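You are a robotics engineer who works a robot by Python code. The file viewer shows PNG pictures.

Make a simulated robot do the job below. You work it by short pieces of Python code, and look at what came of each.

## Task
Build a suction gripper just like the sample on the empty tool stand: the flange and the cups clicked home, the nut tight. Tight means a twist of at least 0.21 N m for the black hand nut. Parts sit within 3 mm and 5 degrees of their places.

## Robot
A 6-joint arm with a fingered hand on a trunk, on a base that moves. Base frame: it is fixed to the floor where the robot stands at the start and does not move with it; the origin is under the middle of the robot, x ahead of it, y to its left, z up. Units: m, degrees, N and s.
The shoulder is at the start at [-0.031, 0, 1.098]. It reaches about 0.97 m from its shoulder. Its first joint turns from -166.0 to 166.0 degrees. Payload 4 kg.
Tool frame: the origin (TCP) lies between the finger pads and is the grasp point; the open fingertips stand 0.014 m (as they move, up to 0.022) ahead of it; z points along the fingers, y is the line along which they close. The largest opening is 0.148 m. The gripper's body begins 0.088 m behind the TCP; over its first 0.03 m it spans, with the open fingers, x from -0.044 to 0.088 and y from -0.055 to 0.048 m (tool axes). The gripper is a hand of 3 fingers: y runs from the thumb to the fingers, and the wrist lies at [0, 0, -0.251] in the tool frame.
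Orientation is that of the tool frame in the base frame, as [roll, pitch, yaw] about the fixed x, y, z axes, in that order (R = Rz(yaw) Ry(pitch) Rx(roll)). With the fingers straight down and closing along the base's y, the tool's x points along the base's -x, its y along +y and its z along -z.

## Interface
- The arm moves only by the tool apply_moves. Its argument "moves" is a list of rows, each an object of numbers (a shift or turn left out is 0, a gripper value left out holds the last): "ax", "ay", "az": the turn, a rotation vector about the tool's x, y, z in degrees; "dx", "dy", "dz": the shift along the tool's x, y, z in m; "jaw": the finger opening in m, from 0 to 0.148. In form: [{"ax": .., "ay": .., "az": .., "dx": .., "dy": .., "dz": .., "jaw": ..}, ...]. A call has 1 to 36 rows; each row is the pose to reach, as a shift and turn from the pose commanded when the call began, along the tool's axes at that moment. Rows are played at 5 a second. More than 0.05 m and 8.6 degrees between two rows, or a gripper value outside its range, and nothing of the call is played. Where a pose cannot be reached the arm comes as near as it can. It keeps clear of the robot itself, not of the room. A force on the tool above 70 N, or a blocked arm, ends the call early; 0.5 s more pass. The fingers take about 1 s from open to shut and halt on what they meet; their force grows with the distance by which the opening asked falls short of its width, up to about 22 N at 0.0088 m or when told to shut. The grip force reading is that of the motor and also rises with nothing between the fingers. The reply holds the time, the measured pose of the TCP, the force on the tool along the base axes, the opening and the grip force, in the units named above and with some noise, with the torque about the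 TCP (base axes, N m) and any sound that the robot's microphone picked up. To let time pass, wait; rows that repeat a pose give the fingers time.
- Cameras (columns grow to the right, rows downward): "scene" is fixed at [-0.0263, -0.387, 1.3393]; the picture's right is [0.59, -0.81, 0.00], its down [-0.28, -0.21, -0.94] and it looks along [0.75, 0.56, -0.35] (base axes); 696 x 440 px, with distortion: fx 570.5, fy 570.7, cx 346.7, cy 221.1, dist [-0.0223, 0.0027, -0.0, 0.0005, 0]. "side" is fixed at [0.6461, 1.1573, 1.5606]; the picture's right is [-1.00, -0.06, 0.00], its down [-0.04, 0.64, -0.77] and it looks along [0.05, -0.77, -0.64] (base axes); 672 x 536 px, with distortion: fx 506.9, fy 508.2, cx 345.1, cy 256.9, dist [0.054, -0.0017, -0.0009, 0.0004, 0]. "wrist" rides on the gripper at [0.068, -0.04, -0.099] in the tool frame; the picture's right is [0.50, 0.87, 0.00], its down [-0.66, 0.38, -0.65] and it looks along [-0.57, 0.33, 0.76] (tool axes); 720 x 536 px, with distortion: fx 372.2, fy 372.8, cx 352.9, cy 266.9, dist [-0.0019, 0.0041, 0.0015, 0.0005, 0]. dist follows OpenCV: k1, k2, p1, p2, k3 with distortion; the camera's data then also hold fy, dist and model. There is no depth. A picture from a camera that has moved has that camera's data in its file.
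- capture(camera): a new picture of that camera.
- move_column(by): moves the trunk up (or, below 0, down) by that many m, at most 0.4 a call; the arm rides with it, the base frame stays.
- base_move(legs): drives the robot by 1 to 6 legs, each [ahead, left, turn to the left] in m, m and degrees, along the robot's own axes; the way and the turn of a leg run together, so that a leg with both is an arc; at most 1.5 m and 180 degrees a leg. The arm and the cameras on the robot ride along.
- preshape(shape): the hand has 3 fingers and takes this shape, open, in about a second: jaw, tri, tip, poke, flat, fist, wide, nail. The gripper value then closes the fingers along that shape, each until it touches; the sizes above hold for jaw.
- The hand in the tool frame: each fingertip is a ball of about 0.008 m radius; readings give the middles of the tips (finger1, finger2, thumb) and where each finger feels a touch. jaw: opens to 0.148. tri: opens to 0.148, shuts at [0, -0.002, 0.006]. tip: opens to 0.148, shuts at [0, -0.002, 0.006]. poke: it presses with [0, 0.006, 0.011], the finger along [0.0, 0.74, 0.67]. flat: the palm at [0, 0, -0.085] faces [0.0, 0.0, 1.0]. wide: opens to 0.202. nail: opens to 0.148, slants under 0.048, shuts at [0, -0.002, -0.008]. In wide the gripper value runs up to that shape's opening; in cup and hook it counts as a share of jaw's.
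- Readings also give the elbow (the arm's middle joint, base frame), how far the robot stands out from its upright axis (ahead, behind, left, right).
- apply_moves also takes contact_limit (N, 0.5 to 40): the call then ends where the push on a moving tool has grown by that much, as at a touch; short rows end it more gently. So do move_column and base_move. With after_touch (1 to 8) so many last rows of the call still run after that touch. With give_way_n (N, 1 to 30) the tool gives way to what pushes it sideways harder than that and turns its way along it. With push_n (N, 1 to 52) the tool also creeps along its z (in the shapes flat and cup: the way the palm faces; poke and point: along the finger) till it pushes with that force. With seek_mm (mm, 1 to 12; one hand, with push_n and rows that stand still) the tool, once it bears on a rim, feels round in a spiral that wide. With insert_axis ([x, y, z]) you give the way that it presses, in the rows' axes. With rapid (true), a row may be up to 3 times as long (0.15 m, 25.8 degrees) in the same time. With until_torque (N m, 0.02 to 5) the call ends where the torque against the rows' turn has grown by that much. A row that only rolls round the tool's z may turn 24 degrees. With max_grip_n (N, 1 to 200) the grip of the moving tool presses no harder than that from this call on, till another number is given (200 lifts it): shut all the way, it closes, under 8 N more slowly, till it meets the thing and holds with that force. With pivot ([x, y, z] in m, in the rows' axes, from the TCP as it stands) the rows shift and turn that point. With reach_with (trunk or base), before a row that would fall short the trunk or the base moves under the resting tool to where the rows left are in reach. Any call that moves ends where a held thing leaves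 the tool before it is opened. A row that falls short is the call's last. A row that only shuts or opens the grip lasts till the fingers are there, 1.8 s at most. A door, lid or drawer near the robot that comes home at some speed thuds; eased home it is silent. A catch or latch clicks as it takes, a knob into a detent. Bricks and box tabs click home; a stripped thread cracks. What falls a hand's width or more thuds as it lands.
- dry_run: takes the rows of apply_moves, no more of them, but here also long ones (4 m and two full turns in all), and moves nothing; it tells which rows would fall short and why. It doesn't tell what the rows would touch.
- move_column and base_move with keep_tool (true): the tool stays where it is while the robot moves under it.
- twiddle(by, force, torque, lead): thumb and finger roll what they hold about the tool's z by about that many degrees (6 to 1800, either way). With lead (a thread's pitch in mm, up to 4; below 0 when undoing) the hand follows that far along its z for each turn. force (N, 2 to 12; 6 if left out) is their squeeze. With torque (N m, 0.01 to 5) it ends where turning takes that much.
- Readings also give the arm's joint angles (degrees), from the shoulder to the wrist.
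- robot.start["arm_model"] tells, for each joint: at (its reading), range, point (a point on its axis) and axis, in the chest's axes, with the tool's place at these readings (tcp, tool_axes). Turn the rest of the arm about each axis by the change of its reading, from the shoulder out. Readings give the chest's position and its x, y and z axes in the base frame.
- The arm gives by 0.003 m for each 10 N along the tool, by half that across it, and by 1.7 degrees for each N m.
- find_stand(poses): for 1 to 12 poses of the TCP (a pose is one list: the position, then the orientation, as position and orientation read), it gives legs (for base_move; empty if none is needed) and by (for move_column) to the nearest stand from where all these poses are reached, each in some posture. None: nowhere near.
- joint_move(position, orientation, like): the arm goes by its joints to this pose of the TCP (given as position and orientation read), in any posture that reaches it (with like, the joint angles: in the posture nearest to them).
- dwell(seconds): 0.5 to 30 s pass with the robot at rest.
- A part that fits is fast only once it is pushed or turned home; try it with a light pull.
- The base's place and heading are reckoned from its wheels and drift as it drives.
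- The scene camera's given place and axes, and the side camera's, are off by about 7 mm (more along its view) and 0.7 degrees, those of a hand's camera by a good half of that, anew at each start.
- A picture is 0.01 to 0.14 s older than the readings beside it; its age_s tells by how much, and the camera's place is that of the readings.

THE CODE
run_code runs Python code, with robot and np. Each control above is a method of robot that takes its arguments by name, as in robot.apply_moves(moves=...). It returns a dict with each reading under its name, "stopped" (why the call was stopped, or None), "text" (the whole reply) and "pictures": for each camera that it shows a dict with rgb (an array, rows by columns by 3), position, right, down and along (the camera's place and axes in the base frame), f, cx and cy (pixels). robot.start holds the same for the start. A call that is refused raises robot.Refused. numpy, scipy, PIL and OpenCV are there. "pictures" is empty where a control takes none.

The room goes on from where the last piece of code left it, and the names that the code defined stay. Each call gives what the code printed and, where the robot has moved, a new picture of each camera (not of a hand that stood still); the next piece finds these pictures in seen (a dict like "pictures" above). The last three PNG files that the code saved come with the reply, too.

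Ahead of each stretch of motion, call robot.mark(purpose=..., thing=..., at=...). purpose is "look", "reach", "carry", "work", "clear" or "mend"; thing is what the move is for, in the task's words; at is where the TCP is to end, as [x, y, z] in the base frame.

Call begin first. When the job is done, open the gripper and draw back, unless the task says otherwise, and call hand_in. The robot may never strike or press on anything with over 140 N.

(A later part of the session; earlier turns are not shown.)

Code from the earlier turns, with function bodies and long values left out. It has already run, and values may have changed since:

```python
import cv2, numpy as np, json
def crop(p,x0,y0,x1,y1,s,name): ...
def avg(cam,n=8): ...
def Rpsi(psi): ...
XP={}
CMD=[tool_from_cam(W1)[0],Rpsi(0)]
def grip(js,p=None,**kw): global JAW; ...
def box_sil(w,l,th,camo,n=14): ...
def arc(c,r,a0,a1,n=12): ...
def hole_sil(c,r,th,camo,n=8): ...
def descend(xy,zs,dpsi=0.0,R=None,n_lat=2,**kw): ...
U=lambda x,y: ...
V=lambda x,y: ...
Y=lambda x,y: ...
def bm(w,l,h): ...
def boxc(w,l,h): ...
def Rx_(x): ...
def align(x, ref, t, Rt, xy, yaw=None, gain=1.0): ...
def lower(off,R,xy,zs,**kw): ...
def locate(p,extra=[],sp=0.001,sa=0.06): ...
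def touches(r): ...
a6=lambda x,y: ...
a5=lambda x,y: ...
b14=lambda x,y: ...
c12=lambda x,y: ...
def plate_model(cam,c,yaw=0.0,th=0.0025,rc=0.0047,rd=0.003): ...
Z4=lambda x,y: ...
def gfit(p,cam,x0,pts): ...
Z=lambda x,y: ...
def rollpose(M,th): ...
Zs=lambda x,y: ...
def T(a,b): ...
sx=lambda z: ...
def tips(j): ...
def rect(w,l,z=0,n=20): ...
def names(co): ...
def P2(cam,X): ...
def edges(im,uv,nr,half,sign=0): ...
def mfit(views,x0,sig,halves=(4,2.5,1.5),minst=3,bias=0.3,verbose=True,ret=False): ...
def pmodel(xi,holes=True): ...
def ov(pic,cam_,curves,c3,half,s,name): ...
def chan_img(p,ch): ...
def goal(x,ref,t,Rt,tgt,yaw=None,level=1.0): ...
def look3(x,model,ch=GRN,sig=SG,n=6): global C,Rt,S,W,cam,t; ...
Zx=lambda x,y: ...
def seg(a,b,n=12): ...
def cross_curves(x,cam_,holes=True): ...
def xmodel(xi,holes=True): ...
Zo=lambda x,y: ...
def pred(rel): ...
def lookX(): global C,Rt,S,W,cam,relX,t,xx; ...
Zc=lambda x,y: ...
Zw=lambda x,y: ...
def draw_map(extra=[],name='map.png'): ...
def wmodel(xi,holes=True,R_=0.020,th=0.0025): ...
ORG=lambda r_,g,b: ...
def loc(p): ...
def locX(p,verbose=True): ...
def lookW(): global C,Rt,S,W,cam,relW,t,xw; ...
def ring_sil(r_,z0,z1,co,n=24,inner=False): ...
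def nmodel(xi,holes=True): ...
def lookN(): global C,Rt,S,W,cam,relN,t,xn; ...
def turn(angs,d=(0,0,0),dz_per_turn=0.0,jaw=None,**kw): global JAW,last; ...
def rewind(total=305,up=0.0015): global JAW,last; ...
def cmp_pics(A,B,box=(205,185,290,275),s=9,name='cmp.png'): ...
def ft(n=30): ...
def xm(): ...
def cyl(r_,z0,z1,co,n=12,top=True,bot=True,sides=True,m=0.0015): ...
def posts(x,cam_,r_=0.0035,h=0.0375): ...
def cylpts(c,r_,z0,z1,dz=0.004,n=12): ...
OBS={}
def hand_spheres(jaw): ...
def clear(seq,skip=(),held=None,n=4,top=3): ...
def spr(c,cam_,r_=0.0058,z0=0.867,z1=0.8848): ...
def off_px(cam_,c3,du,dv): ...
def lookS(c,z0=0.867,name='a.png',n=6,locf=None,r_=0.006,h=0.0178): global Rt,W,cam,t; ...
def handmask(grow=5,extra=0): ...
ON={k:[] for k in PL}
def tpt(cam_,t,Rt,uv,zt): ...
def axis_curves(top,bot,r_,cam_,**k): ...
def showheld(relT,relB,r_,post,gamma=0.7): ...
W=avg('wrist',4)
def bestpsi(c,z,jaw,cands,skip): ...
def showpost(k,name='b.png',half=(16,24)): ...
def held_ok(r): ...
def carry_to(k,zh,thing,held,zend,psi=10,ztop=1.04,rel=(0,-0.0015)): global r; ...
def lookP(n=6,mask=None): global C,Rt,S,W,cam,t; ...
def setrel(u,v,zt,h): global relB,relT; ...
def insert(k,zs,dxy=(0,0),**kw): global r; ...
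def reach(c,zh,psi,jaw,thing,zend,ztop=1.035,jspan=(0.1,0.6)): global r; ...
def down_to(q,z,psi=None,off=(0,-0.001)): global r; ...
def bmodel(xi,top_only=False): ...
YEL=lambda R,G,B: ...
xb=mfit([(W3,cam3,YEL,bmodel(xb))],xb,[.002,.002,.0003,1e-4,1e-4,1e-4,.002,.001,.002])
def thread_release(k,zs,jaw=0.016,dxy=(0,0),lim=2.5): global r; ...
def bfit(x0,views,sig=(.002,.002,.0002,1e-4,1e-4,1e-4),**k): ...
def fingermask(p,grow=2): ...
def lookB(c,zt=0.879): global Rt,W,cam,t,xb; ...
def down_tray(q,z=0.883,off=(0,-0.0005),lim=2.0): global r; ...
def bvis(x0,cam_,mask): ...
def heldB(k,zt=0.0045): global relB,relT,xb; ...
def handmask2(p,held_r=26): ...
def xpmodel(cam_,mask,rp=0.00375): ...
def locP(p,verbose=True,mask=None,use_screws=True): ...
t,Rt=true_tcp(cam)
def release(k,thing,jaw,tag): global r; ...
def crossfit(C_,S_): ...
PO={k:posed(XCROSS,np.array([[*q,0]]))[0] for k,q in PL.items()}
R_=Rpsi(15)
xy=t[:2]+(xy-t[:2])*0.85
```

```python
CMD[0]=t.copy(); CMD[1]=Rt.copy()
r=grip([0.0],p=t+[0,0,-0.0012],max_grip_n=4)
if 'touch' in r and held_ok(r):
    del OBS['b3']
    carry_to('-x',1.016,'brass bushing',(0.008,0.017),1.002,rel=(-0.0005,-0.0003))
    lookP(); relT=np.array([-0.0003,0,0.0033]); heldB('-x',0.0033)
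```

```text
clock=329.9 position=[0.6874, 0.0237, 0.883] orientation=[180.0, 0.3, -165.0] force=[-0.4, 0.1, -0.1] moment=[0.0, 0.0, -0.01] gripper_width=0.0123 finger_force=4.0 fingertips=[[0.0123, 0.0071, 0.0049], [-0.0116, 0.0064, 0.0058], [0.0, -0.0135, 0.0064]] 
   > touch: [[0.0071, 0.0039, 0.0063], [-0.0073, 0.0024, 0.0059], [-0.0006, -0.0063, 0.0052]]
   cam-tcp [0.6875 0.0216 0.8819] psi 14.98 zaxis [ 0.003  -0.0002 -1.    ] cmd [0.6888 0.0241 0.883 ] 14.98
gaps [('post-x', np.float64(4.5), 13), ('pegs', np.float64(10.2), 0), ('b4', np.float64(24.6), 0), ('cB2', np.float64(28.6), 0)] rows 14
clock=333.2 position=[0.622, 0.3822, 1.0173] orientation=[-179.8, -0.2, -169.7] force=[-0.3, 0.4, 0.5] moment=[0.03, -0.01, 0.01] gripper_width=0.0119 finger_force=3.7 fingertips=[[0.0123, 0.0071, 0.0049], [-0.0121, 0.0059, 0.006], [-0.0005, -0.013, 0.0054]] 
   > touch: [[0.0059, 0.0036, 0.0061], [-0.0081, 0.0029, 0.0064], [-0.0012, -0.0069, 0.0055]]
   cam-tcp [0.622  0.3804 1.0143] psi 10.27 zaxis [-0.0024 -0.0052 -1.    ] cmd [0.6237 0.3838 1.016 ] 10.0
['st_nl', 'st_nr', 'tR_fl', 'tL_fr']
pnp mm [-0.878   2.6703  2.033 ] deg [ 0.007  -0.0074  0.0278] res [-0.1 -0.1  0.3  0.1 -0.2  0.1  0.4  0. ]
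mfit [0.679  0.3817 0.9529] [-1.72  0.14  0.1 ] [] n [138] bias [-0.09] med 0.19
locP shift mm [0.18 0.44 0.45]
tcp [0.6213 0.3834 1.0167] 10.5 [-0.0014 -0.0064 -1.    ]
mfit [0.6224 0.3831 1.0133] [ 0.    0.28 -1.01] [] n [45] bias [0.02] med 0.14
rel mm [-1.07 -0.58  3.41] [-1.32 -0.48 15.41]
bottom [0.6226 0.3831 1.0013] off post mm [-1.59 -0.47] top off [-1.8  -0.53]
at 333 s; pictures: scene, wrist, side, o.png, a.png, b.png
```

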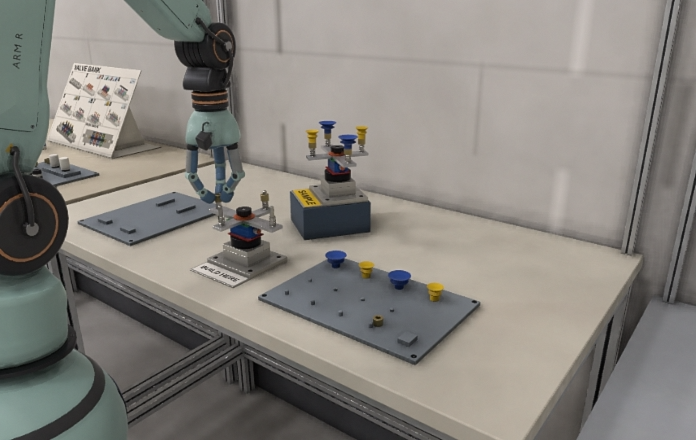

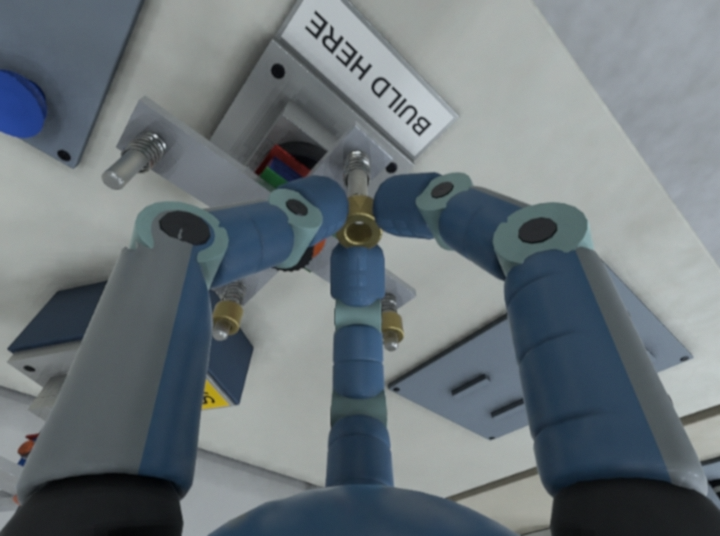

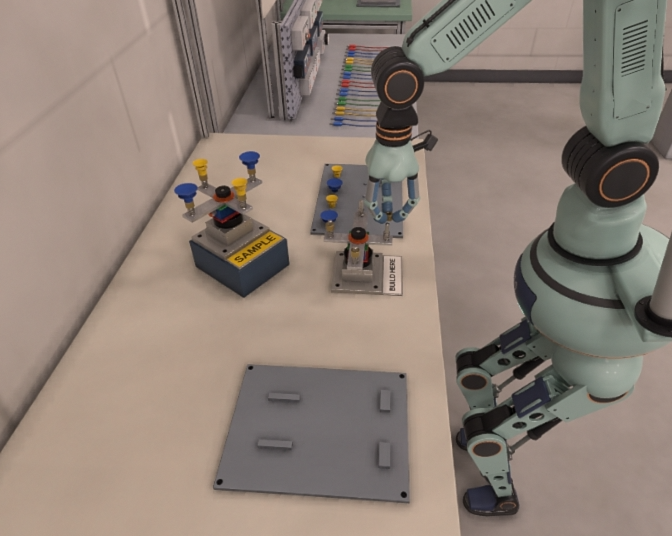

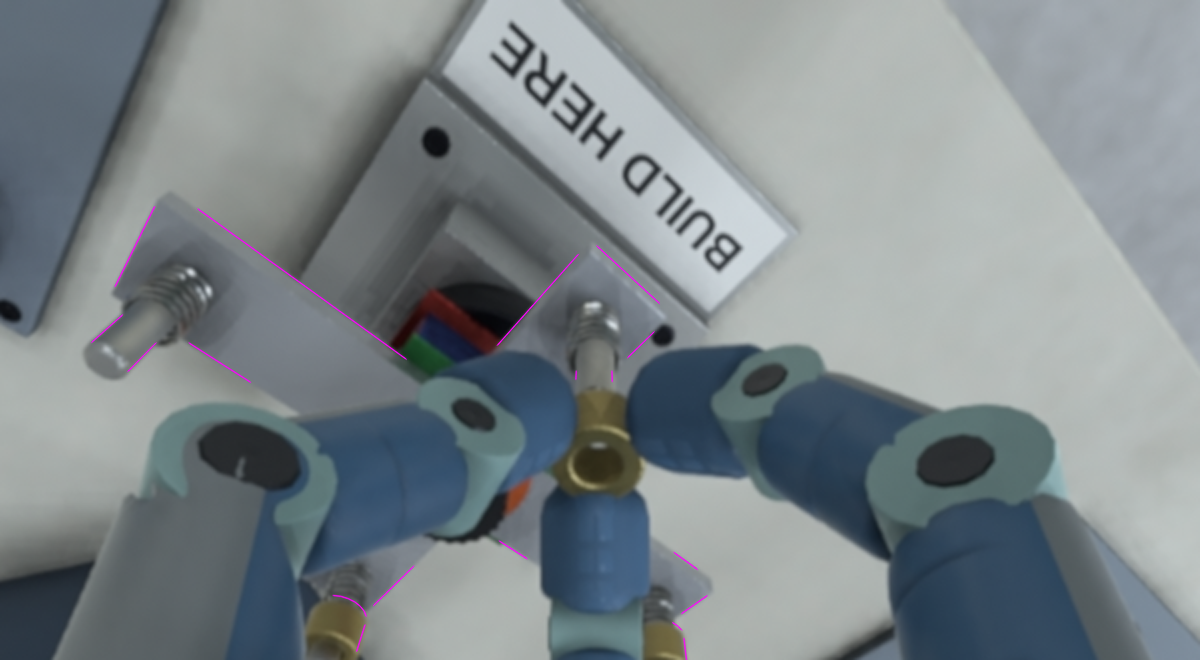

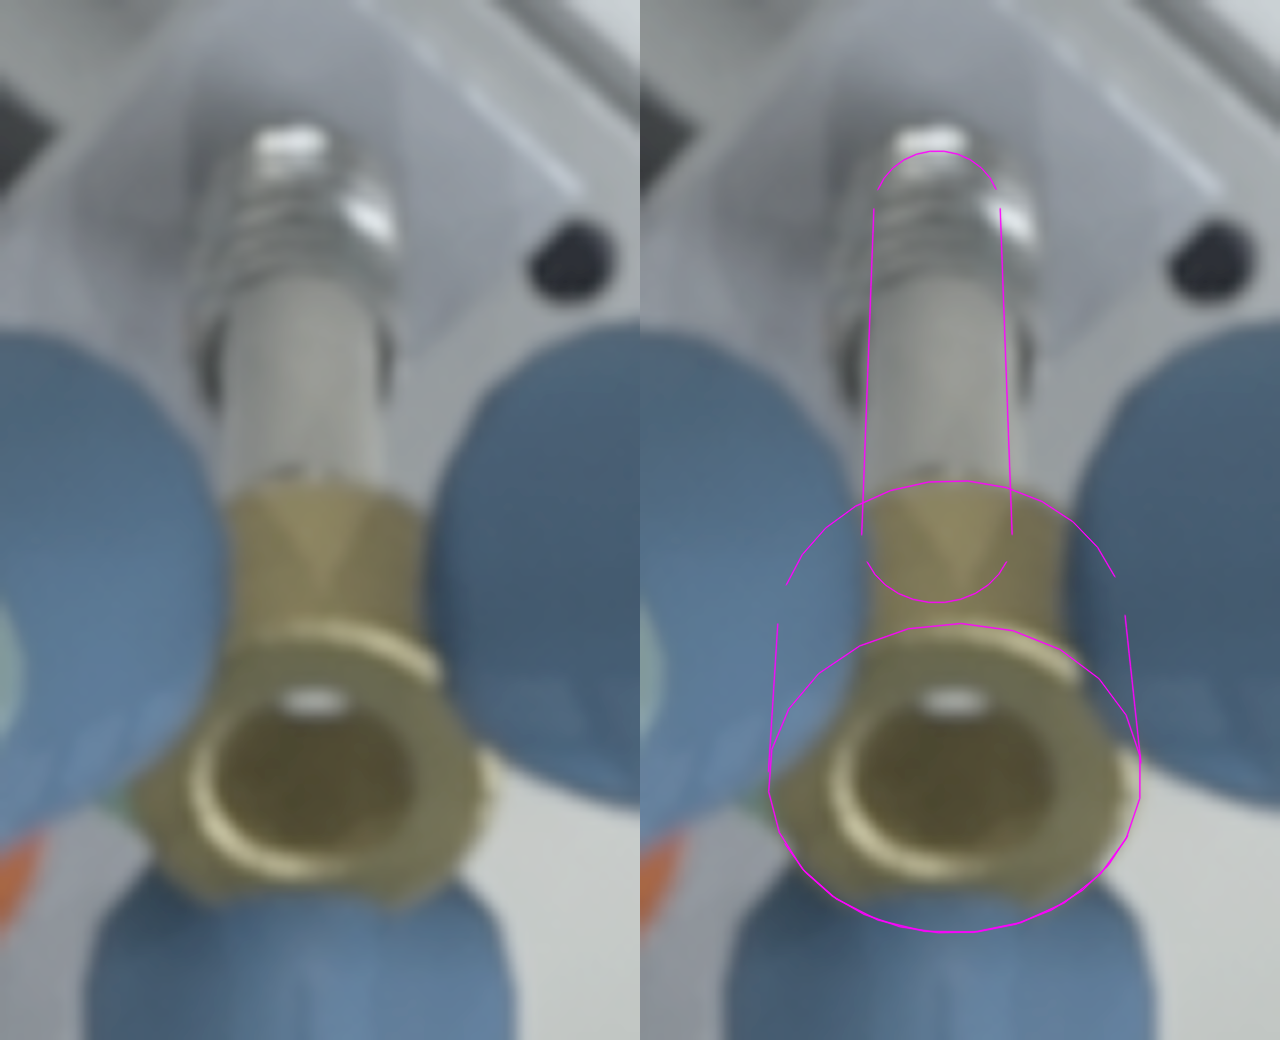

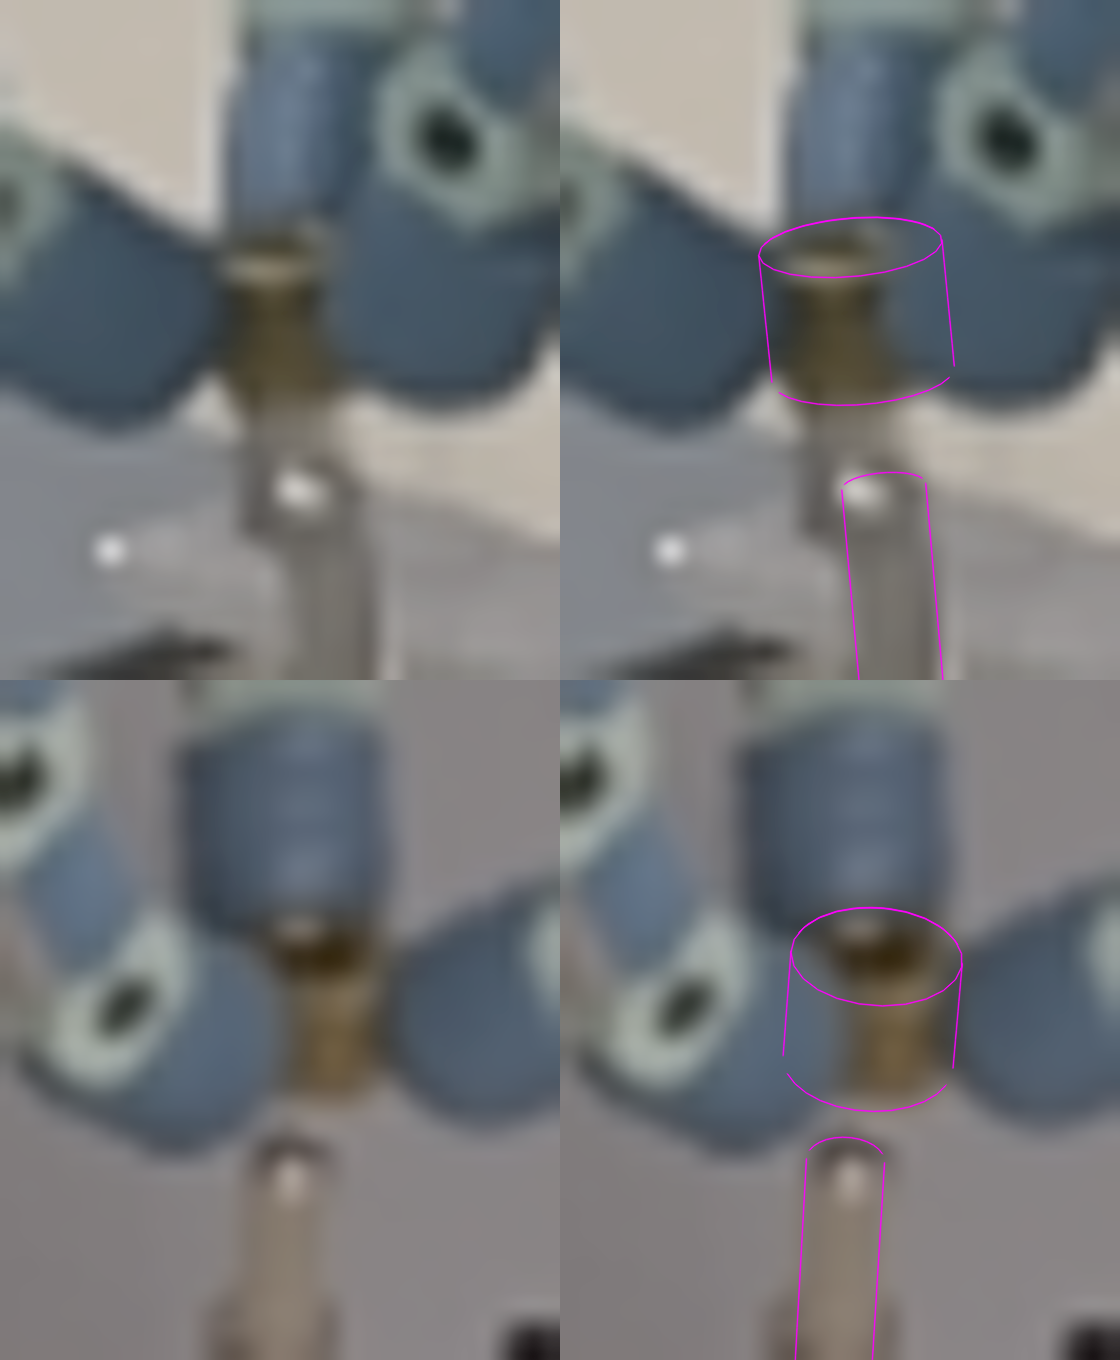

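```python
heldB('-x',0.003)
insert('-x',[1.014,1.0115,1.0105],dxy=(-0.0005,-0.0001))
lookP(); heldB('-x',0.003)
```

```text
mfit [0.6223 0.3829 1.0136] [-0.    0.24 -1.08] [] n [42] bias [-0.03] med 0.16
rel mm [-0.91 -0.67  3.12] [-1.17 -0.59 15.12]
bottom [0.6225 0.383  1.0016] off post mm [-1.72 -0.61] top off [-1.94 -0.65]
shift mm [1.19 0.41]
clock=334.2 position=[0.6228, 0.3825, 1.0103] orientation=[179.7, -0.1, -169.7] force=[0.4, -0.3, -0.2] moment=[0.01, 0.01, -0.01] gripper_width=0.0117 finger_force=4.4 fingertips=[[0.0122, 0.0072, 0.0057], [-0.0117, 0.0071, 0.0064], [-0.0005, -0.013, 0.0054]] 
   > touch: [[0.0075, 0.0053, 0.0062], [-0.0072, 0.0039, 0.0065], [-0.0012, -0.0071, 0.0061]]
   cam-tcp [0.6228 0.3838 1.0103] psi 10.23 zaxis [-0.0051  0.0053 -1.    ] cmd [0.6225 0.3839 1.0105] 10.47
['st_nl', 'st_nr', 'tR_fl', 'tL_fr']
pnp mm [-0.6101  0.146  -0.0288] deg [-0.0134 -0.0121  0.045 ] res [-0.5 -1.1  0.7  0.1 -0.2  0.3  0.3  0. ]
mfit [0.6794 0.3814 0.9531] [-1.74  0.15  0.1 ] [] n [131] bias [-0.1] med 0.21
locP shift mm [-0.19  0.66  0.24]
tcp [0.6219 0.3845 1.0104] 10.5 [-0.0041  0.0035 -1.    ]
mfit [0.6228 0.3841 1.0073] [ 0.    0.35 -1.14] [] n [41] bias [-0.14] med 0.18
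rel mm [-0.82 -0.57  3.15] [-1.11 -0.6  15.15]
bottom [0.6231 0.3842 0.9953] off post mm [-1.15  0.57] top off [-1.39  0.49]
at 334 s; pictures: scene, wrist, side, o.png, a.png, b.png
```

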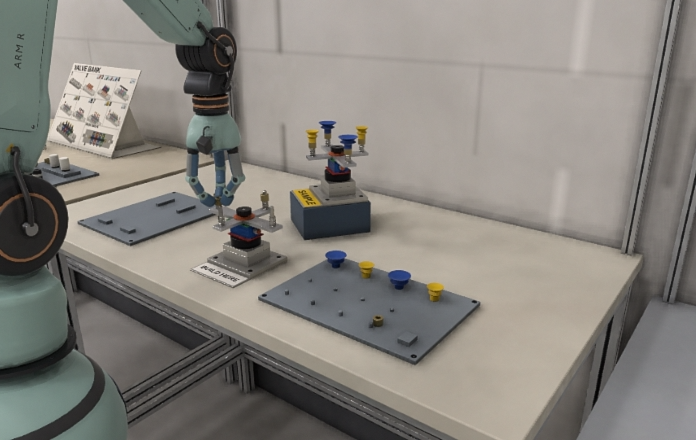

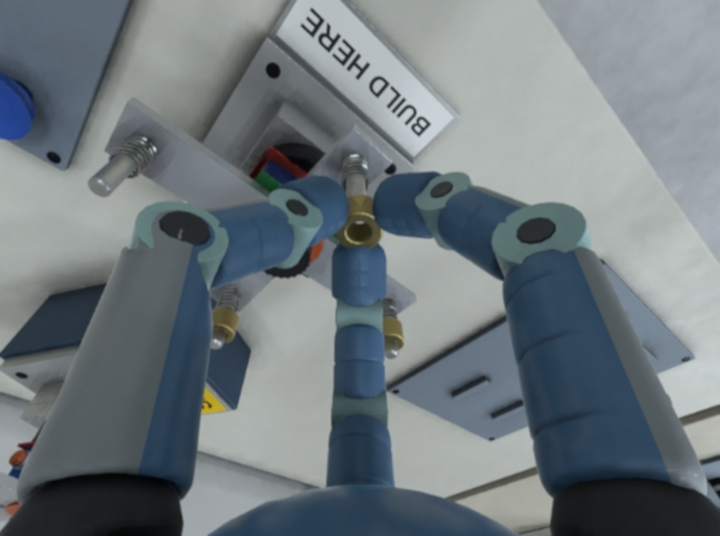

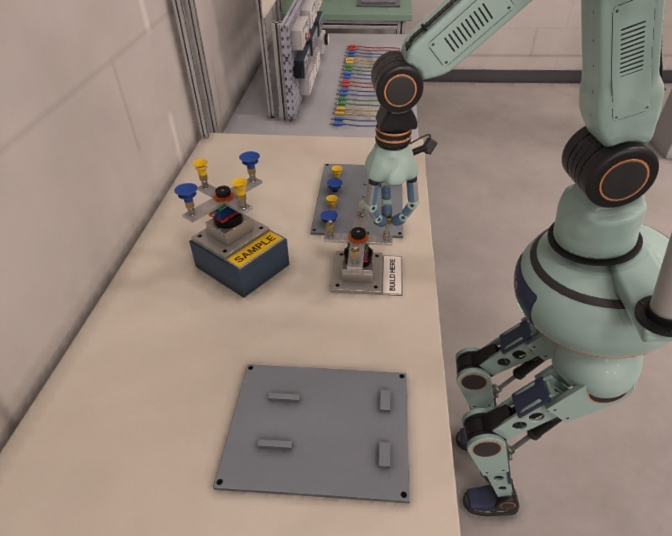

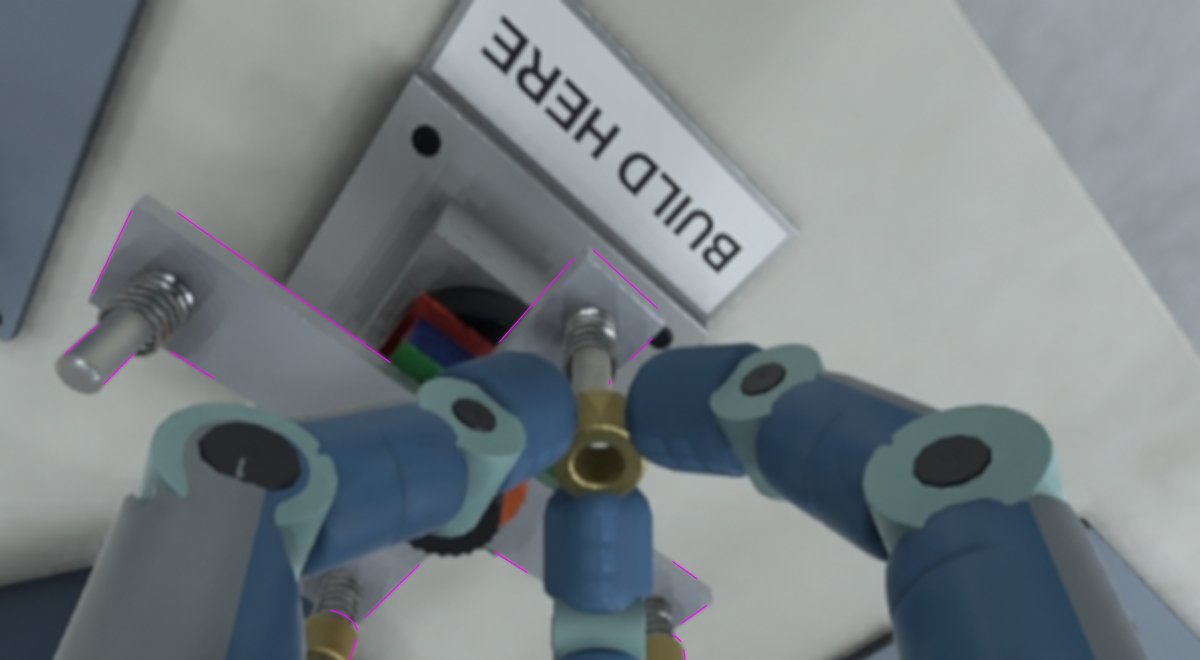

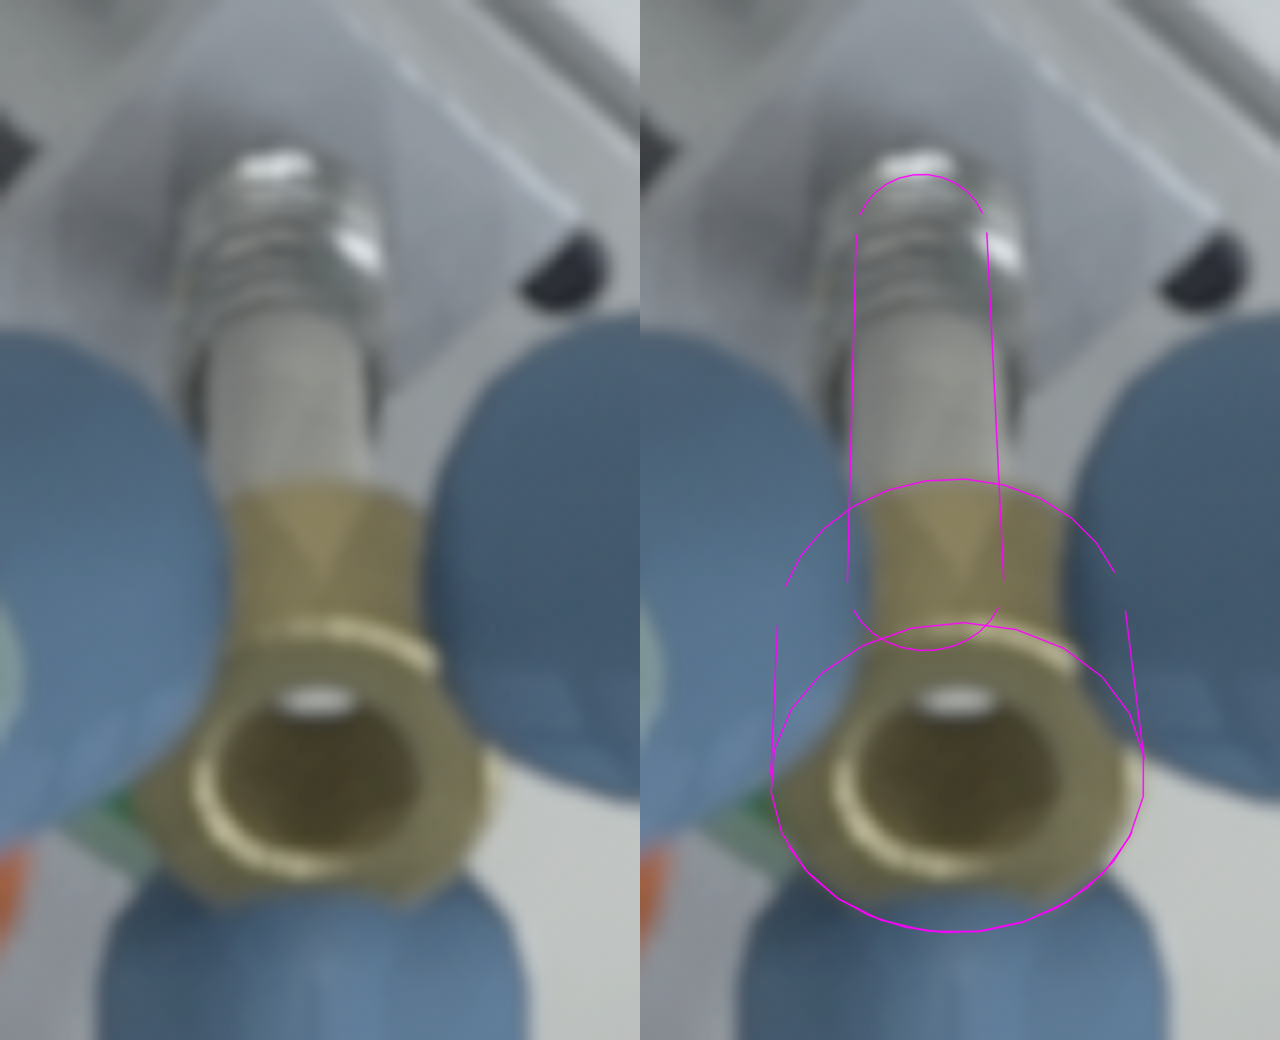

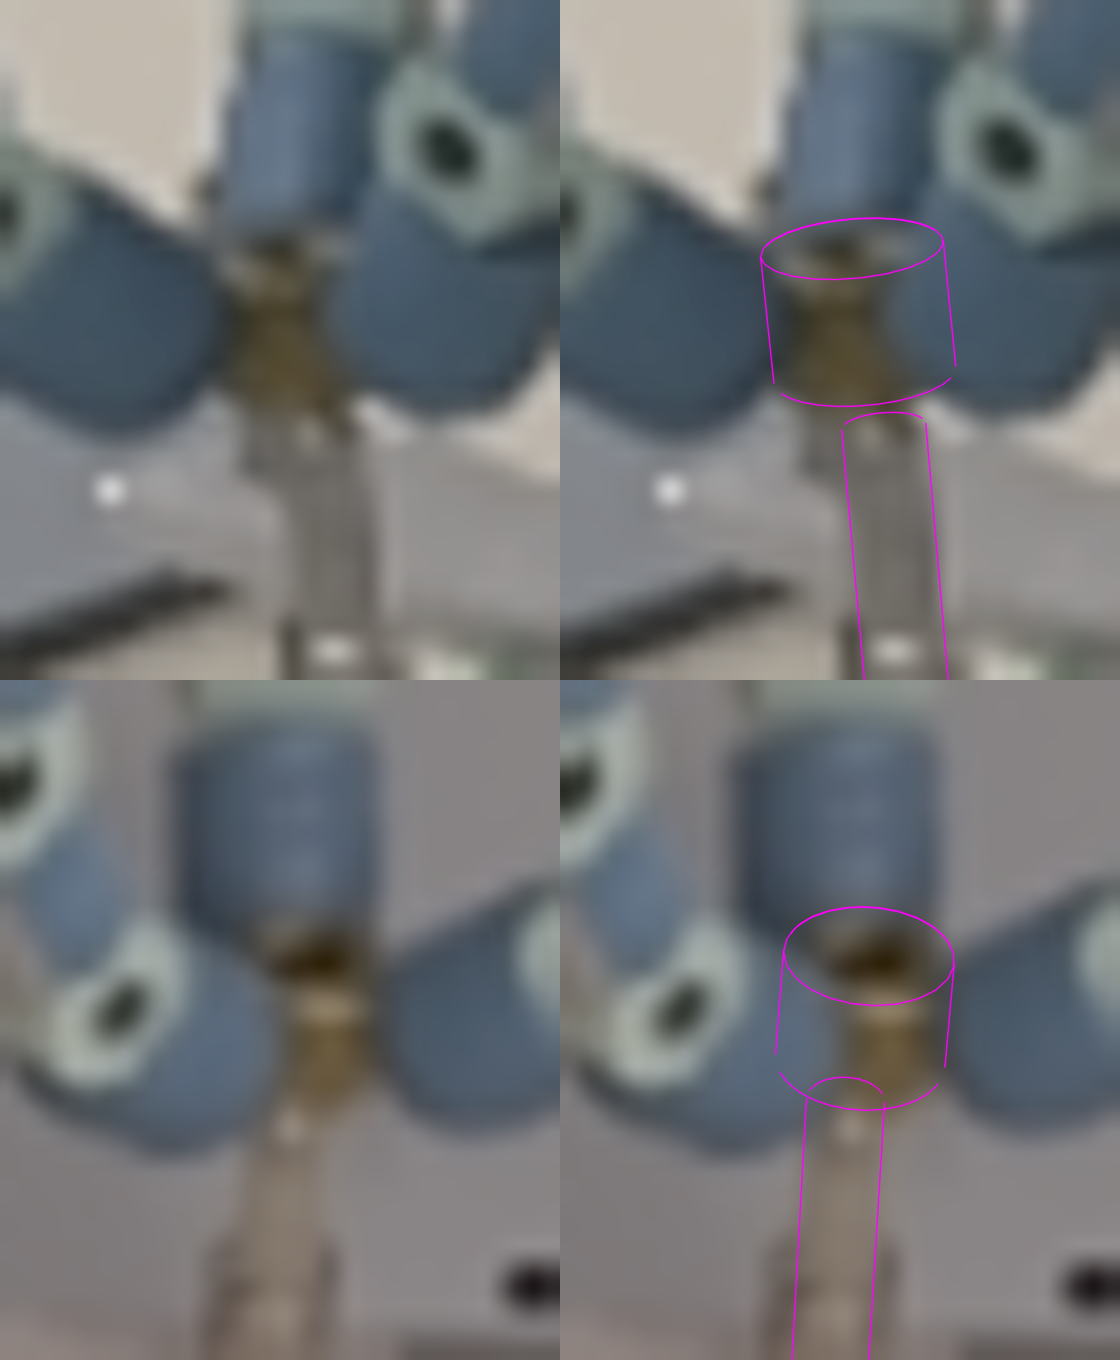

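```python
insert('-x',[1.0092,1.0078,1.006,1.004,1.002],dxy=(0.0001,0),contact_limit=3)
lookP()
try: heldB('-x',0.003)
except Exception as e: crop(W,320,135,400,265,8,'a.png')
```

```text
shift mm [ 1.19 -0.51]
clock=335.5 position=[0.6243, 0.3823, 0.9997] orientation=[-179.8, 0.1, -169.7] force=[0.7, 0.3, -0.1] moment=[0.0, -0.02, 0.01] gripper_width=0.0114 finger_force=3.6 fingertips=[[0.0109, 0.0068, 0.0051], [-0.0113, 0.0053, 0.0043], [0.0002, -0.0121, 0.0047]] 
   > touch: [[0.0069, 0.0036, 0.0051], [-0.0065, 0.0042, 0.0041], [-0.0005, -0.0074, 0.0055]]
   cam-tcp [0.6233 0.3818 1.0003] psi 10.31 zaxis [ 0.0033 -0.0041 -1.    ] cmd [0.6231 0.384  1.002 ] 10.47
['st_nr', 'tR_fl', 'tL_fr']
pnp mm [-0.8058  1.6134  0.1873] deg [ 0.0164  0.0052 -0.0088] res [ 0.2  0.1 -0.1 -0.1  0.   0. ]
mfit [0.6791 0.3817 0.9531] [-1.66  0.1   0.11] [] n [126] bias [-0.16] med 0.17
locP shift mm [0.12 0.35 0.25]
tcp [0.6225 0.3837 1.0007] 10.4 [ 0.0042 -0.0045 -1.    ]
mfit [0.6234 0.3832 0.9976] [-0.    0.99 -2.22] [] n [43] bias [-0.08] med 0.2
rel mm [-0.8  -0.63  3.04] [-1.26 -0.44 15.03]
bottom [0.6239 0.3835 0.9857] off post mm [-0.31 -0.14] top off [-0.78 -0.34]
at 336 s; pictures: scene, wrist, side, o.png, a.png, b.png
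```

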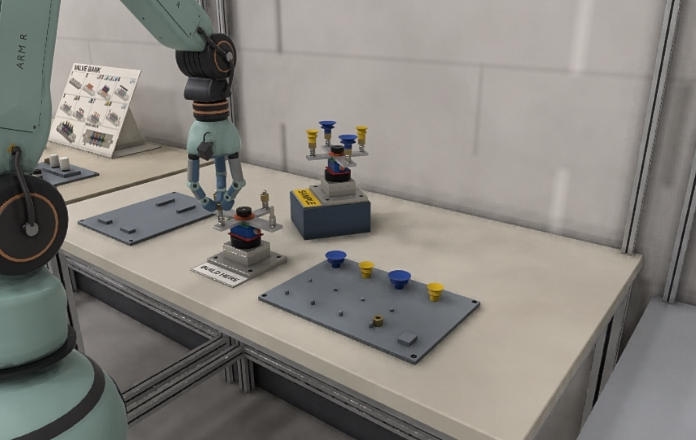

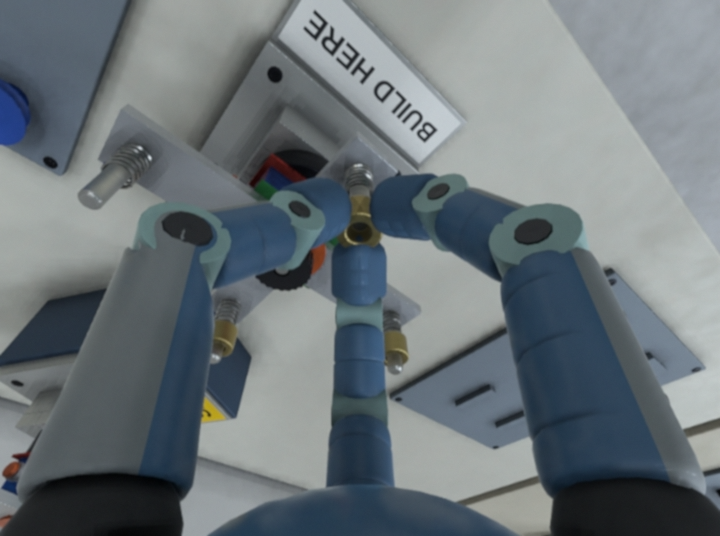

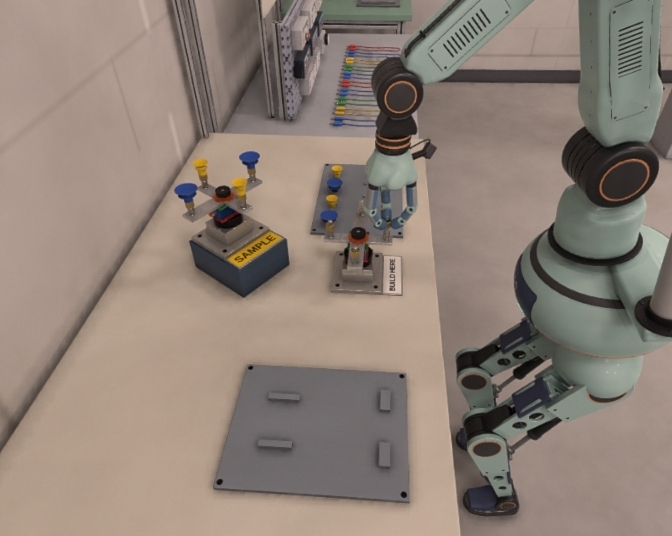

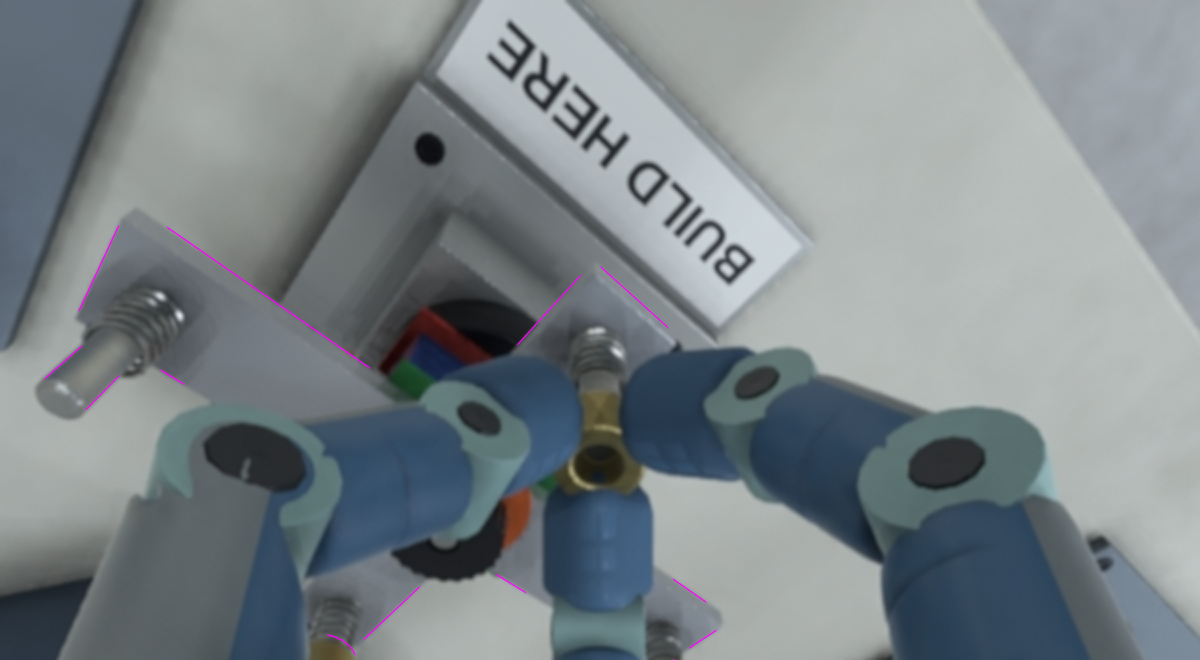

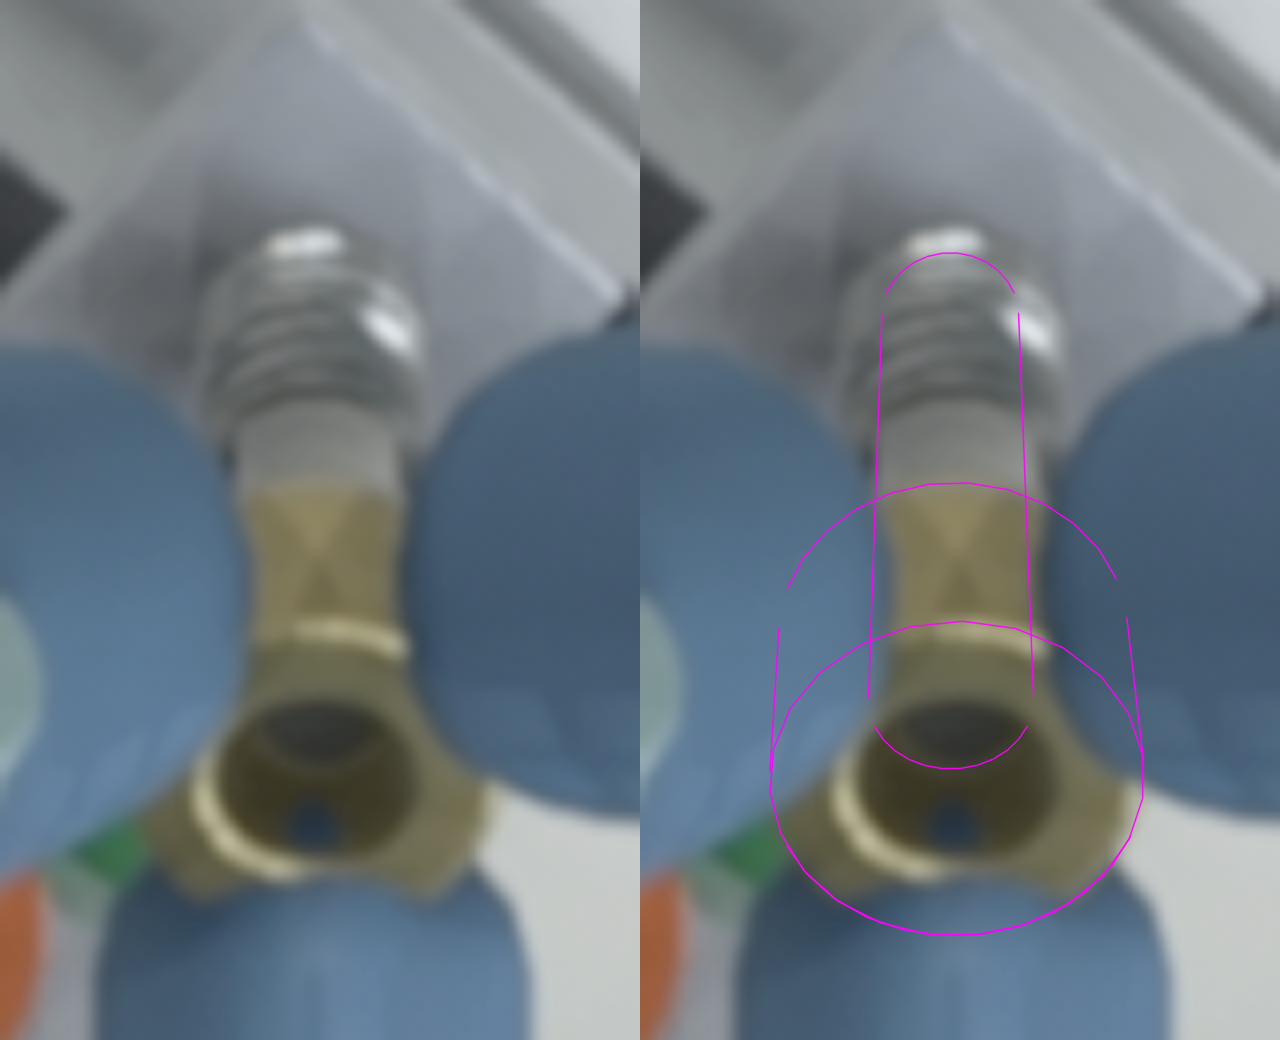

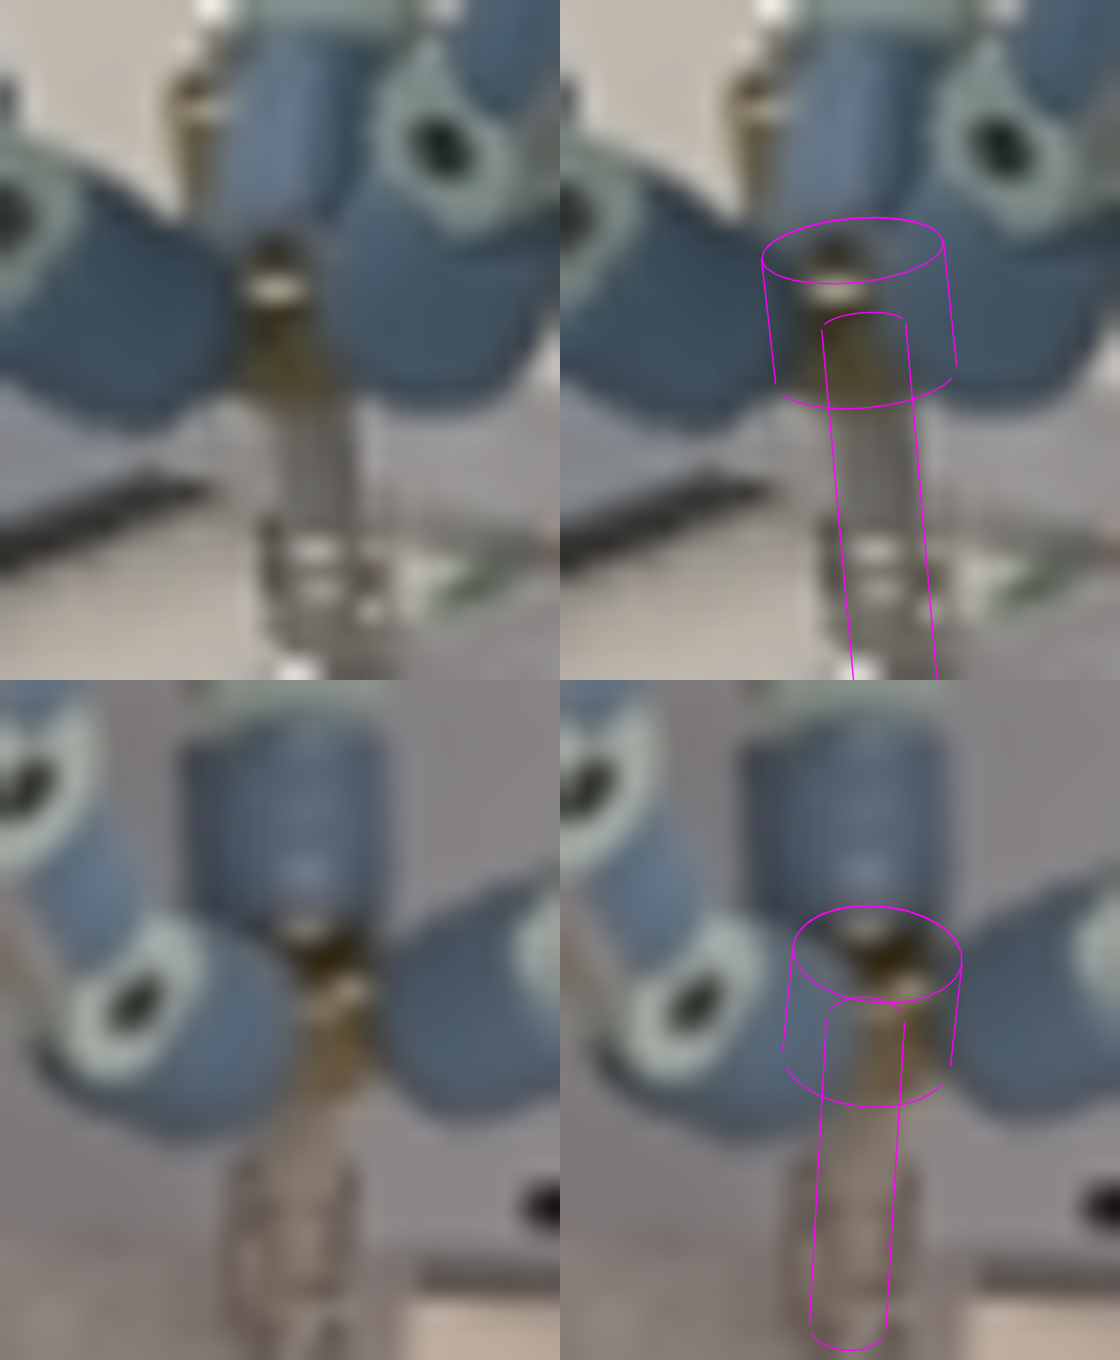

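```python
release('-x','brass bushing',0.019,'bush')
Wr=avg('wrist',2); crop(Wr,320,150,400,265,6,'g.png')
bestpsi(XP['b4'],0.8835,0.019,[-60,-52,-44],('b4',))
reach(XP['b4'],0.905,-52,0.019,'brass bushing',0.8835,ztop=1.04)
lookB(XP['b4']); C=avg('scene',10); S=avg('side',10); showpost('-x')
```

```text
clock=336.5 position=[0.6243, 0.3823, 0.9998] orientation=[-179.8, 0.1, -169.7] force=[-0.1, -0.8, -0.3] moment=[-0.01, -0.01, 0.0] gripper_width=0.0182 finger_force=0.2 fingertips=[[0.0151, 0.008, 0.0064], [-0.0145, 0.0089, 0.0063], [0.0001, -0.0175, 0.0067]] 
   > mean force: [0.07, -0.07, -0.14]
   cam-tcp [0.6233 0.3818 1.0004] psi 10.3 zaxis [ 0.0035 -0.0041 -1.    ] cmd [0.6225 0.3837 1.0007] 10.41
-60 gaps [('pegs', np.float64(5.0), 0), ('pedestal', np.float64(29.2), 0), ('cY2', np.float64(66.9), 0)] rows 1
-52 gaps [('pegs', np.float64(6.7), 0), ('pedestal', np.float64(25.8), 0), ('cY2', np.float64(65.3), 0)] rows 1
-44 gaps [('pegs', np.float64(5.0), 0), ('pedestal', np.float64(22.5), 0), ('cY2', np.float64(64.9), 0)] rows 1
gaps [('post-x', np.float64(7.3), 0), ('b4', np.float64(13.6), 14), ('pegs', np.float64(21.5), 14), ('nut', np.float64(31.5), 0), ('pedestal', np.float64(34.6), 14)] rows 15
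clock=340.0 position=[0.631, 0.0444, 0.9038] orientation=[179.7, -0.3, 128.0] force=[-0.3, -0.1, 0.4] moment=[-0.01, 0.0, -0.04] gripper_width=0.0181 finger_force=0.2 fingertips=[[0.0151, 0.0097, 0.0064], [-0.0145, 0.0089, 0.0063], [0.0001, -0.0175, 0.0067]] 
   cam-tcp [0.6317 0.045  0.9037] psi -52.03 zaxis [ 0.0008  0.0081 -1.    ] cmd [0.6297 0.0442 0.905 ] -52.0
['tR_nr', 'tR_fr']
pnp mm [ 0.2836 -0.2607 -0.7876] deg [0.0024 0.0157 0.0067] res [-0.   0.1  0.  -0.2]
mfit [0.6296 0.0433 0.8791] [-0. -0. -0.] [] n [83] bias [-0.32] med 0.2
tcp [0.6319 0.0448 0.9029] -52.0 [ 0.0005  0.0082 -1.    ] part in tool mm [ 0.11 -2.9  23.85]
at 340 s; pictures: scene, wrist, side, g.png, a.png, b.png
```

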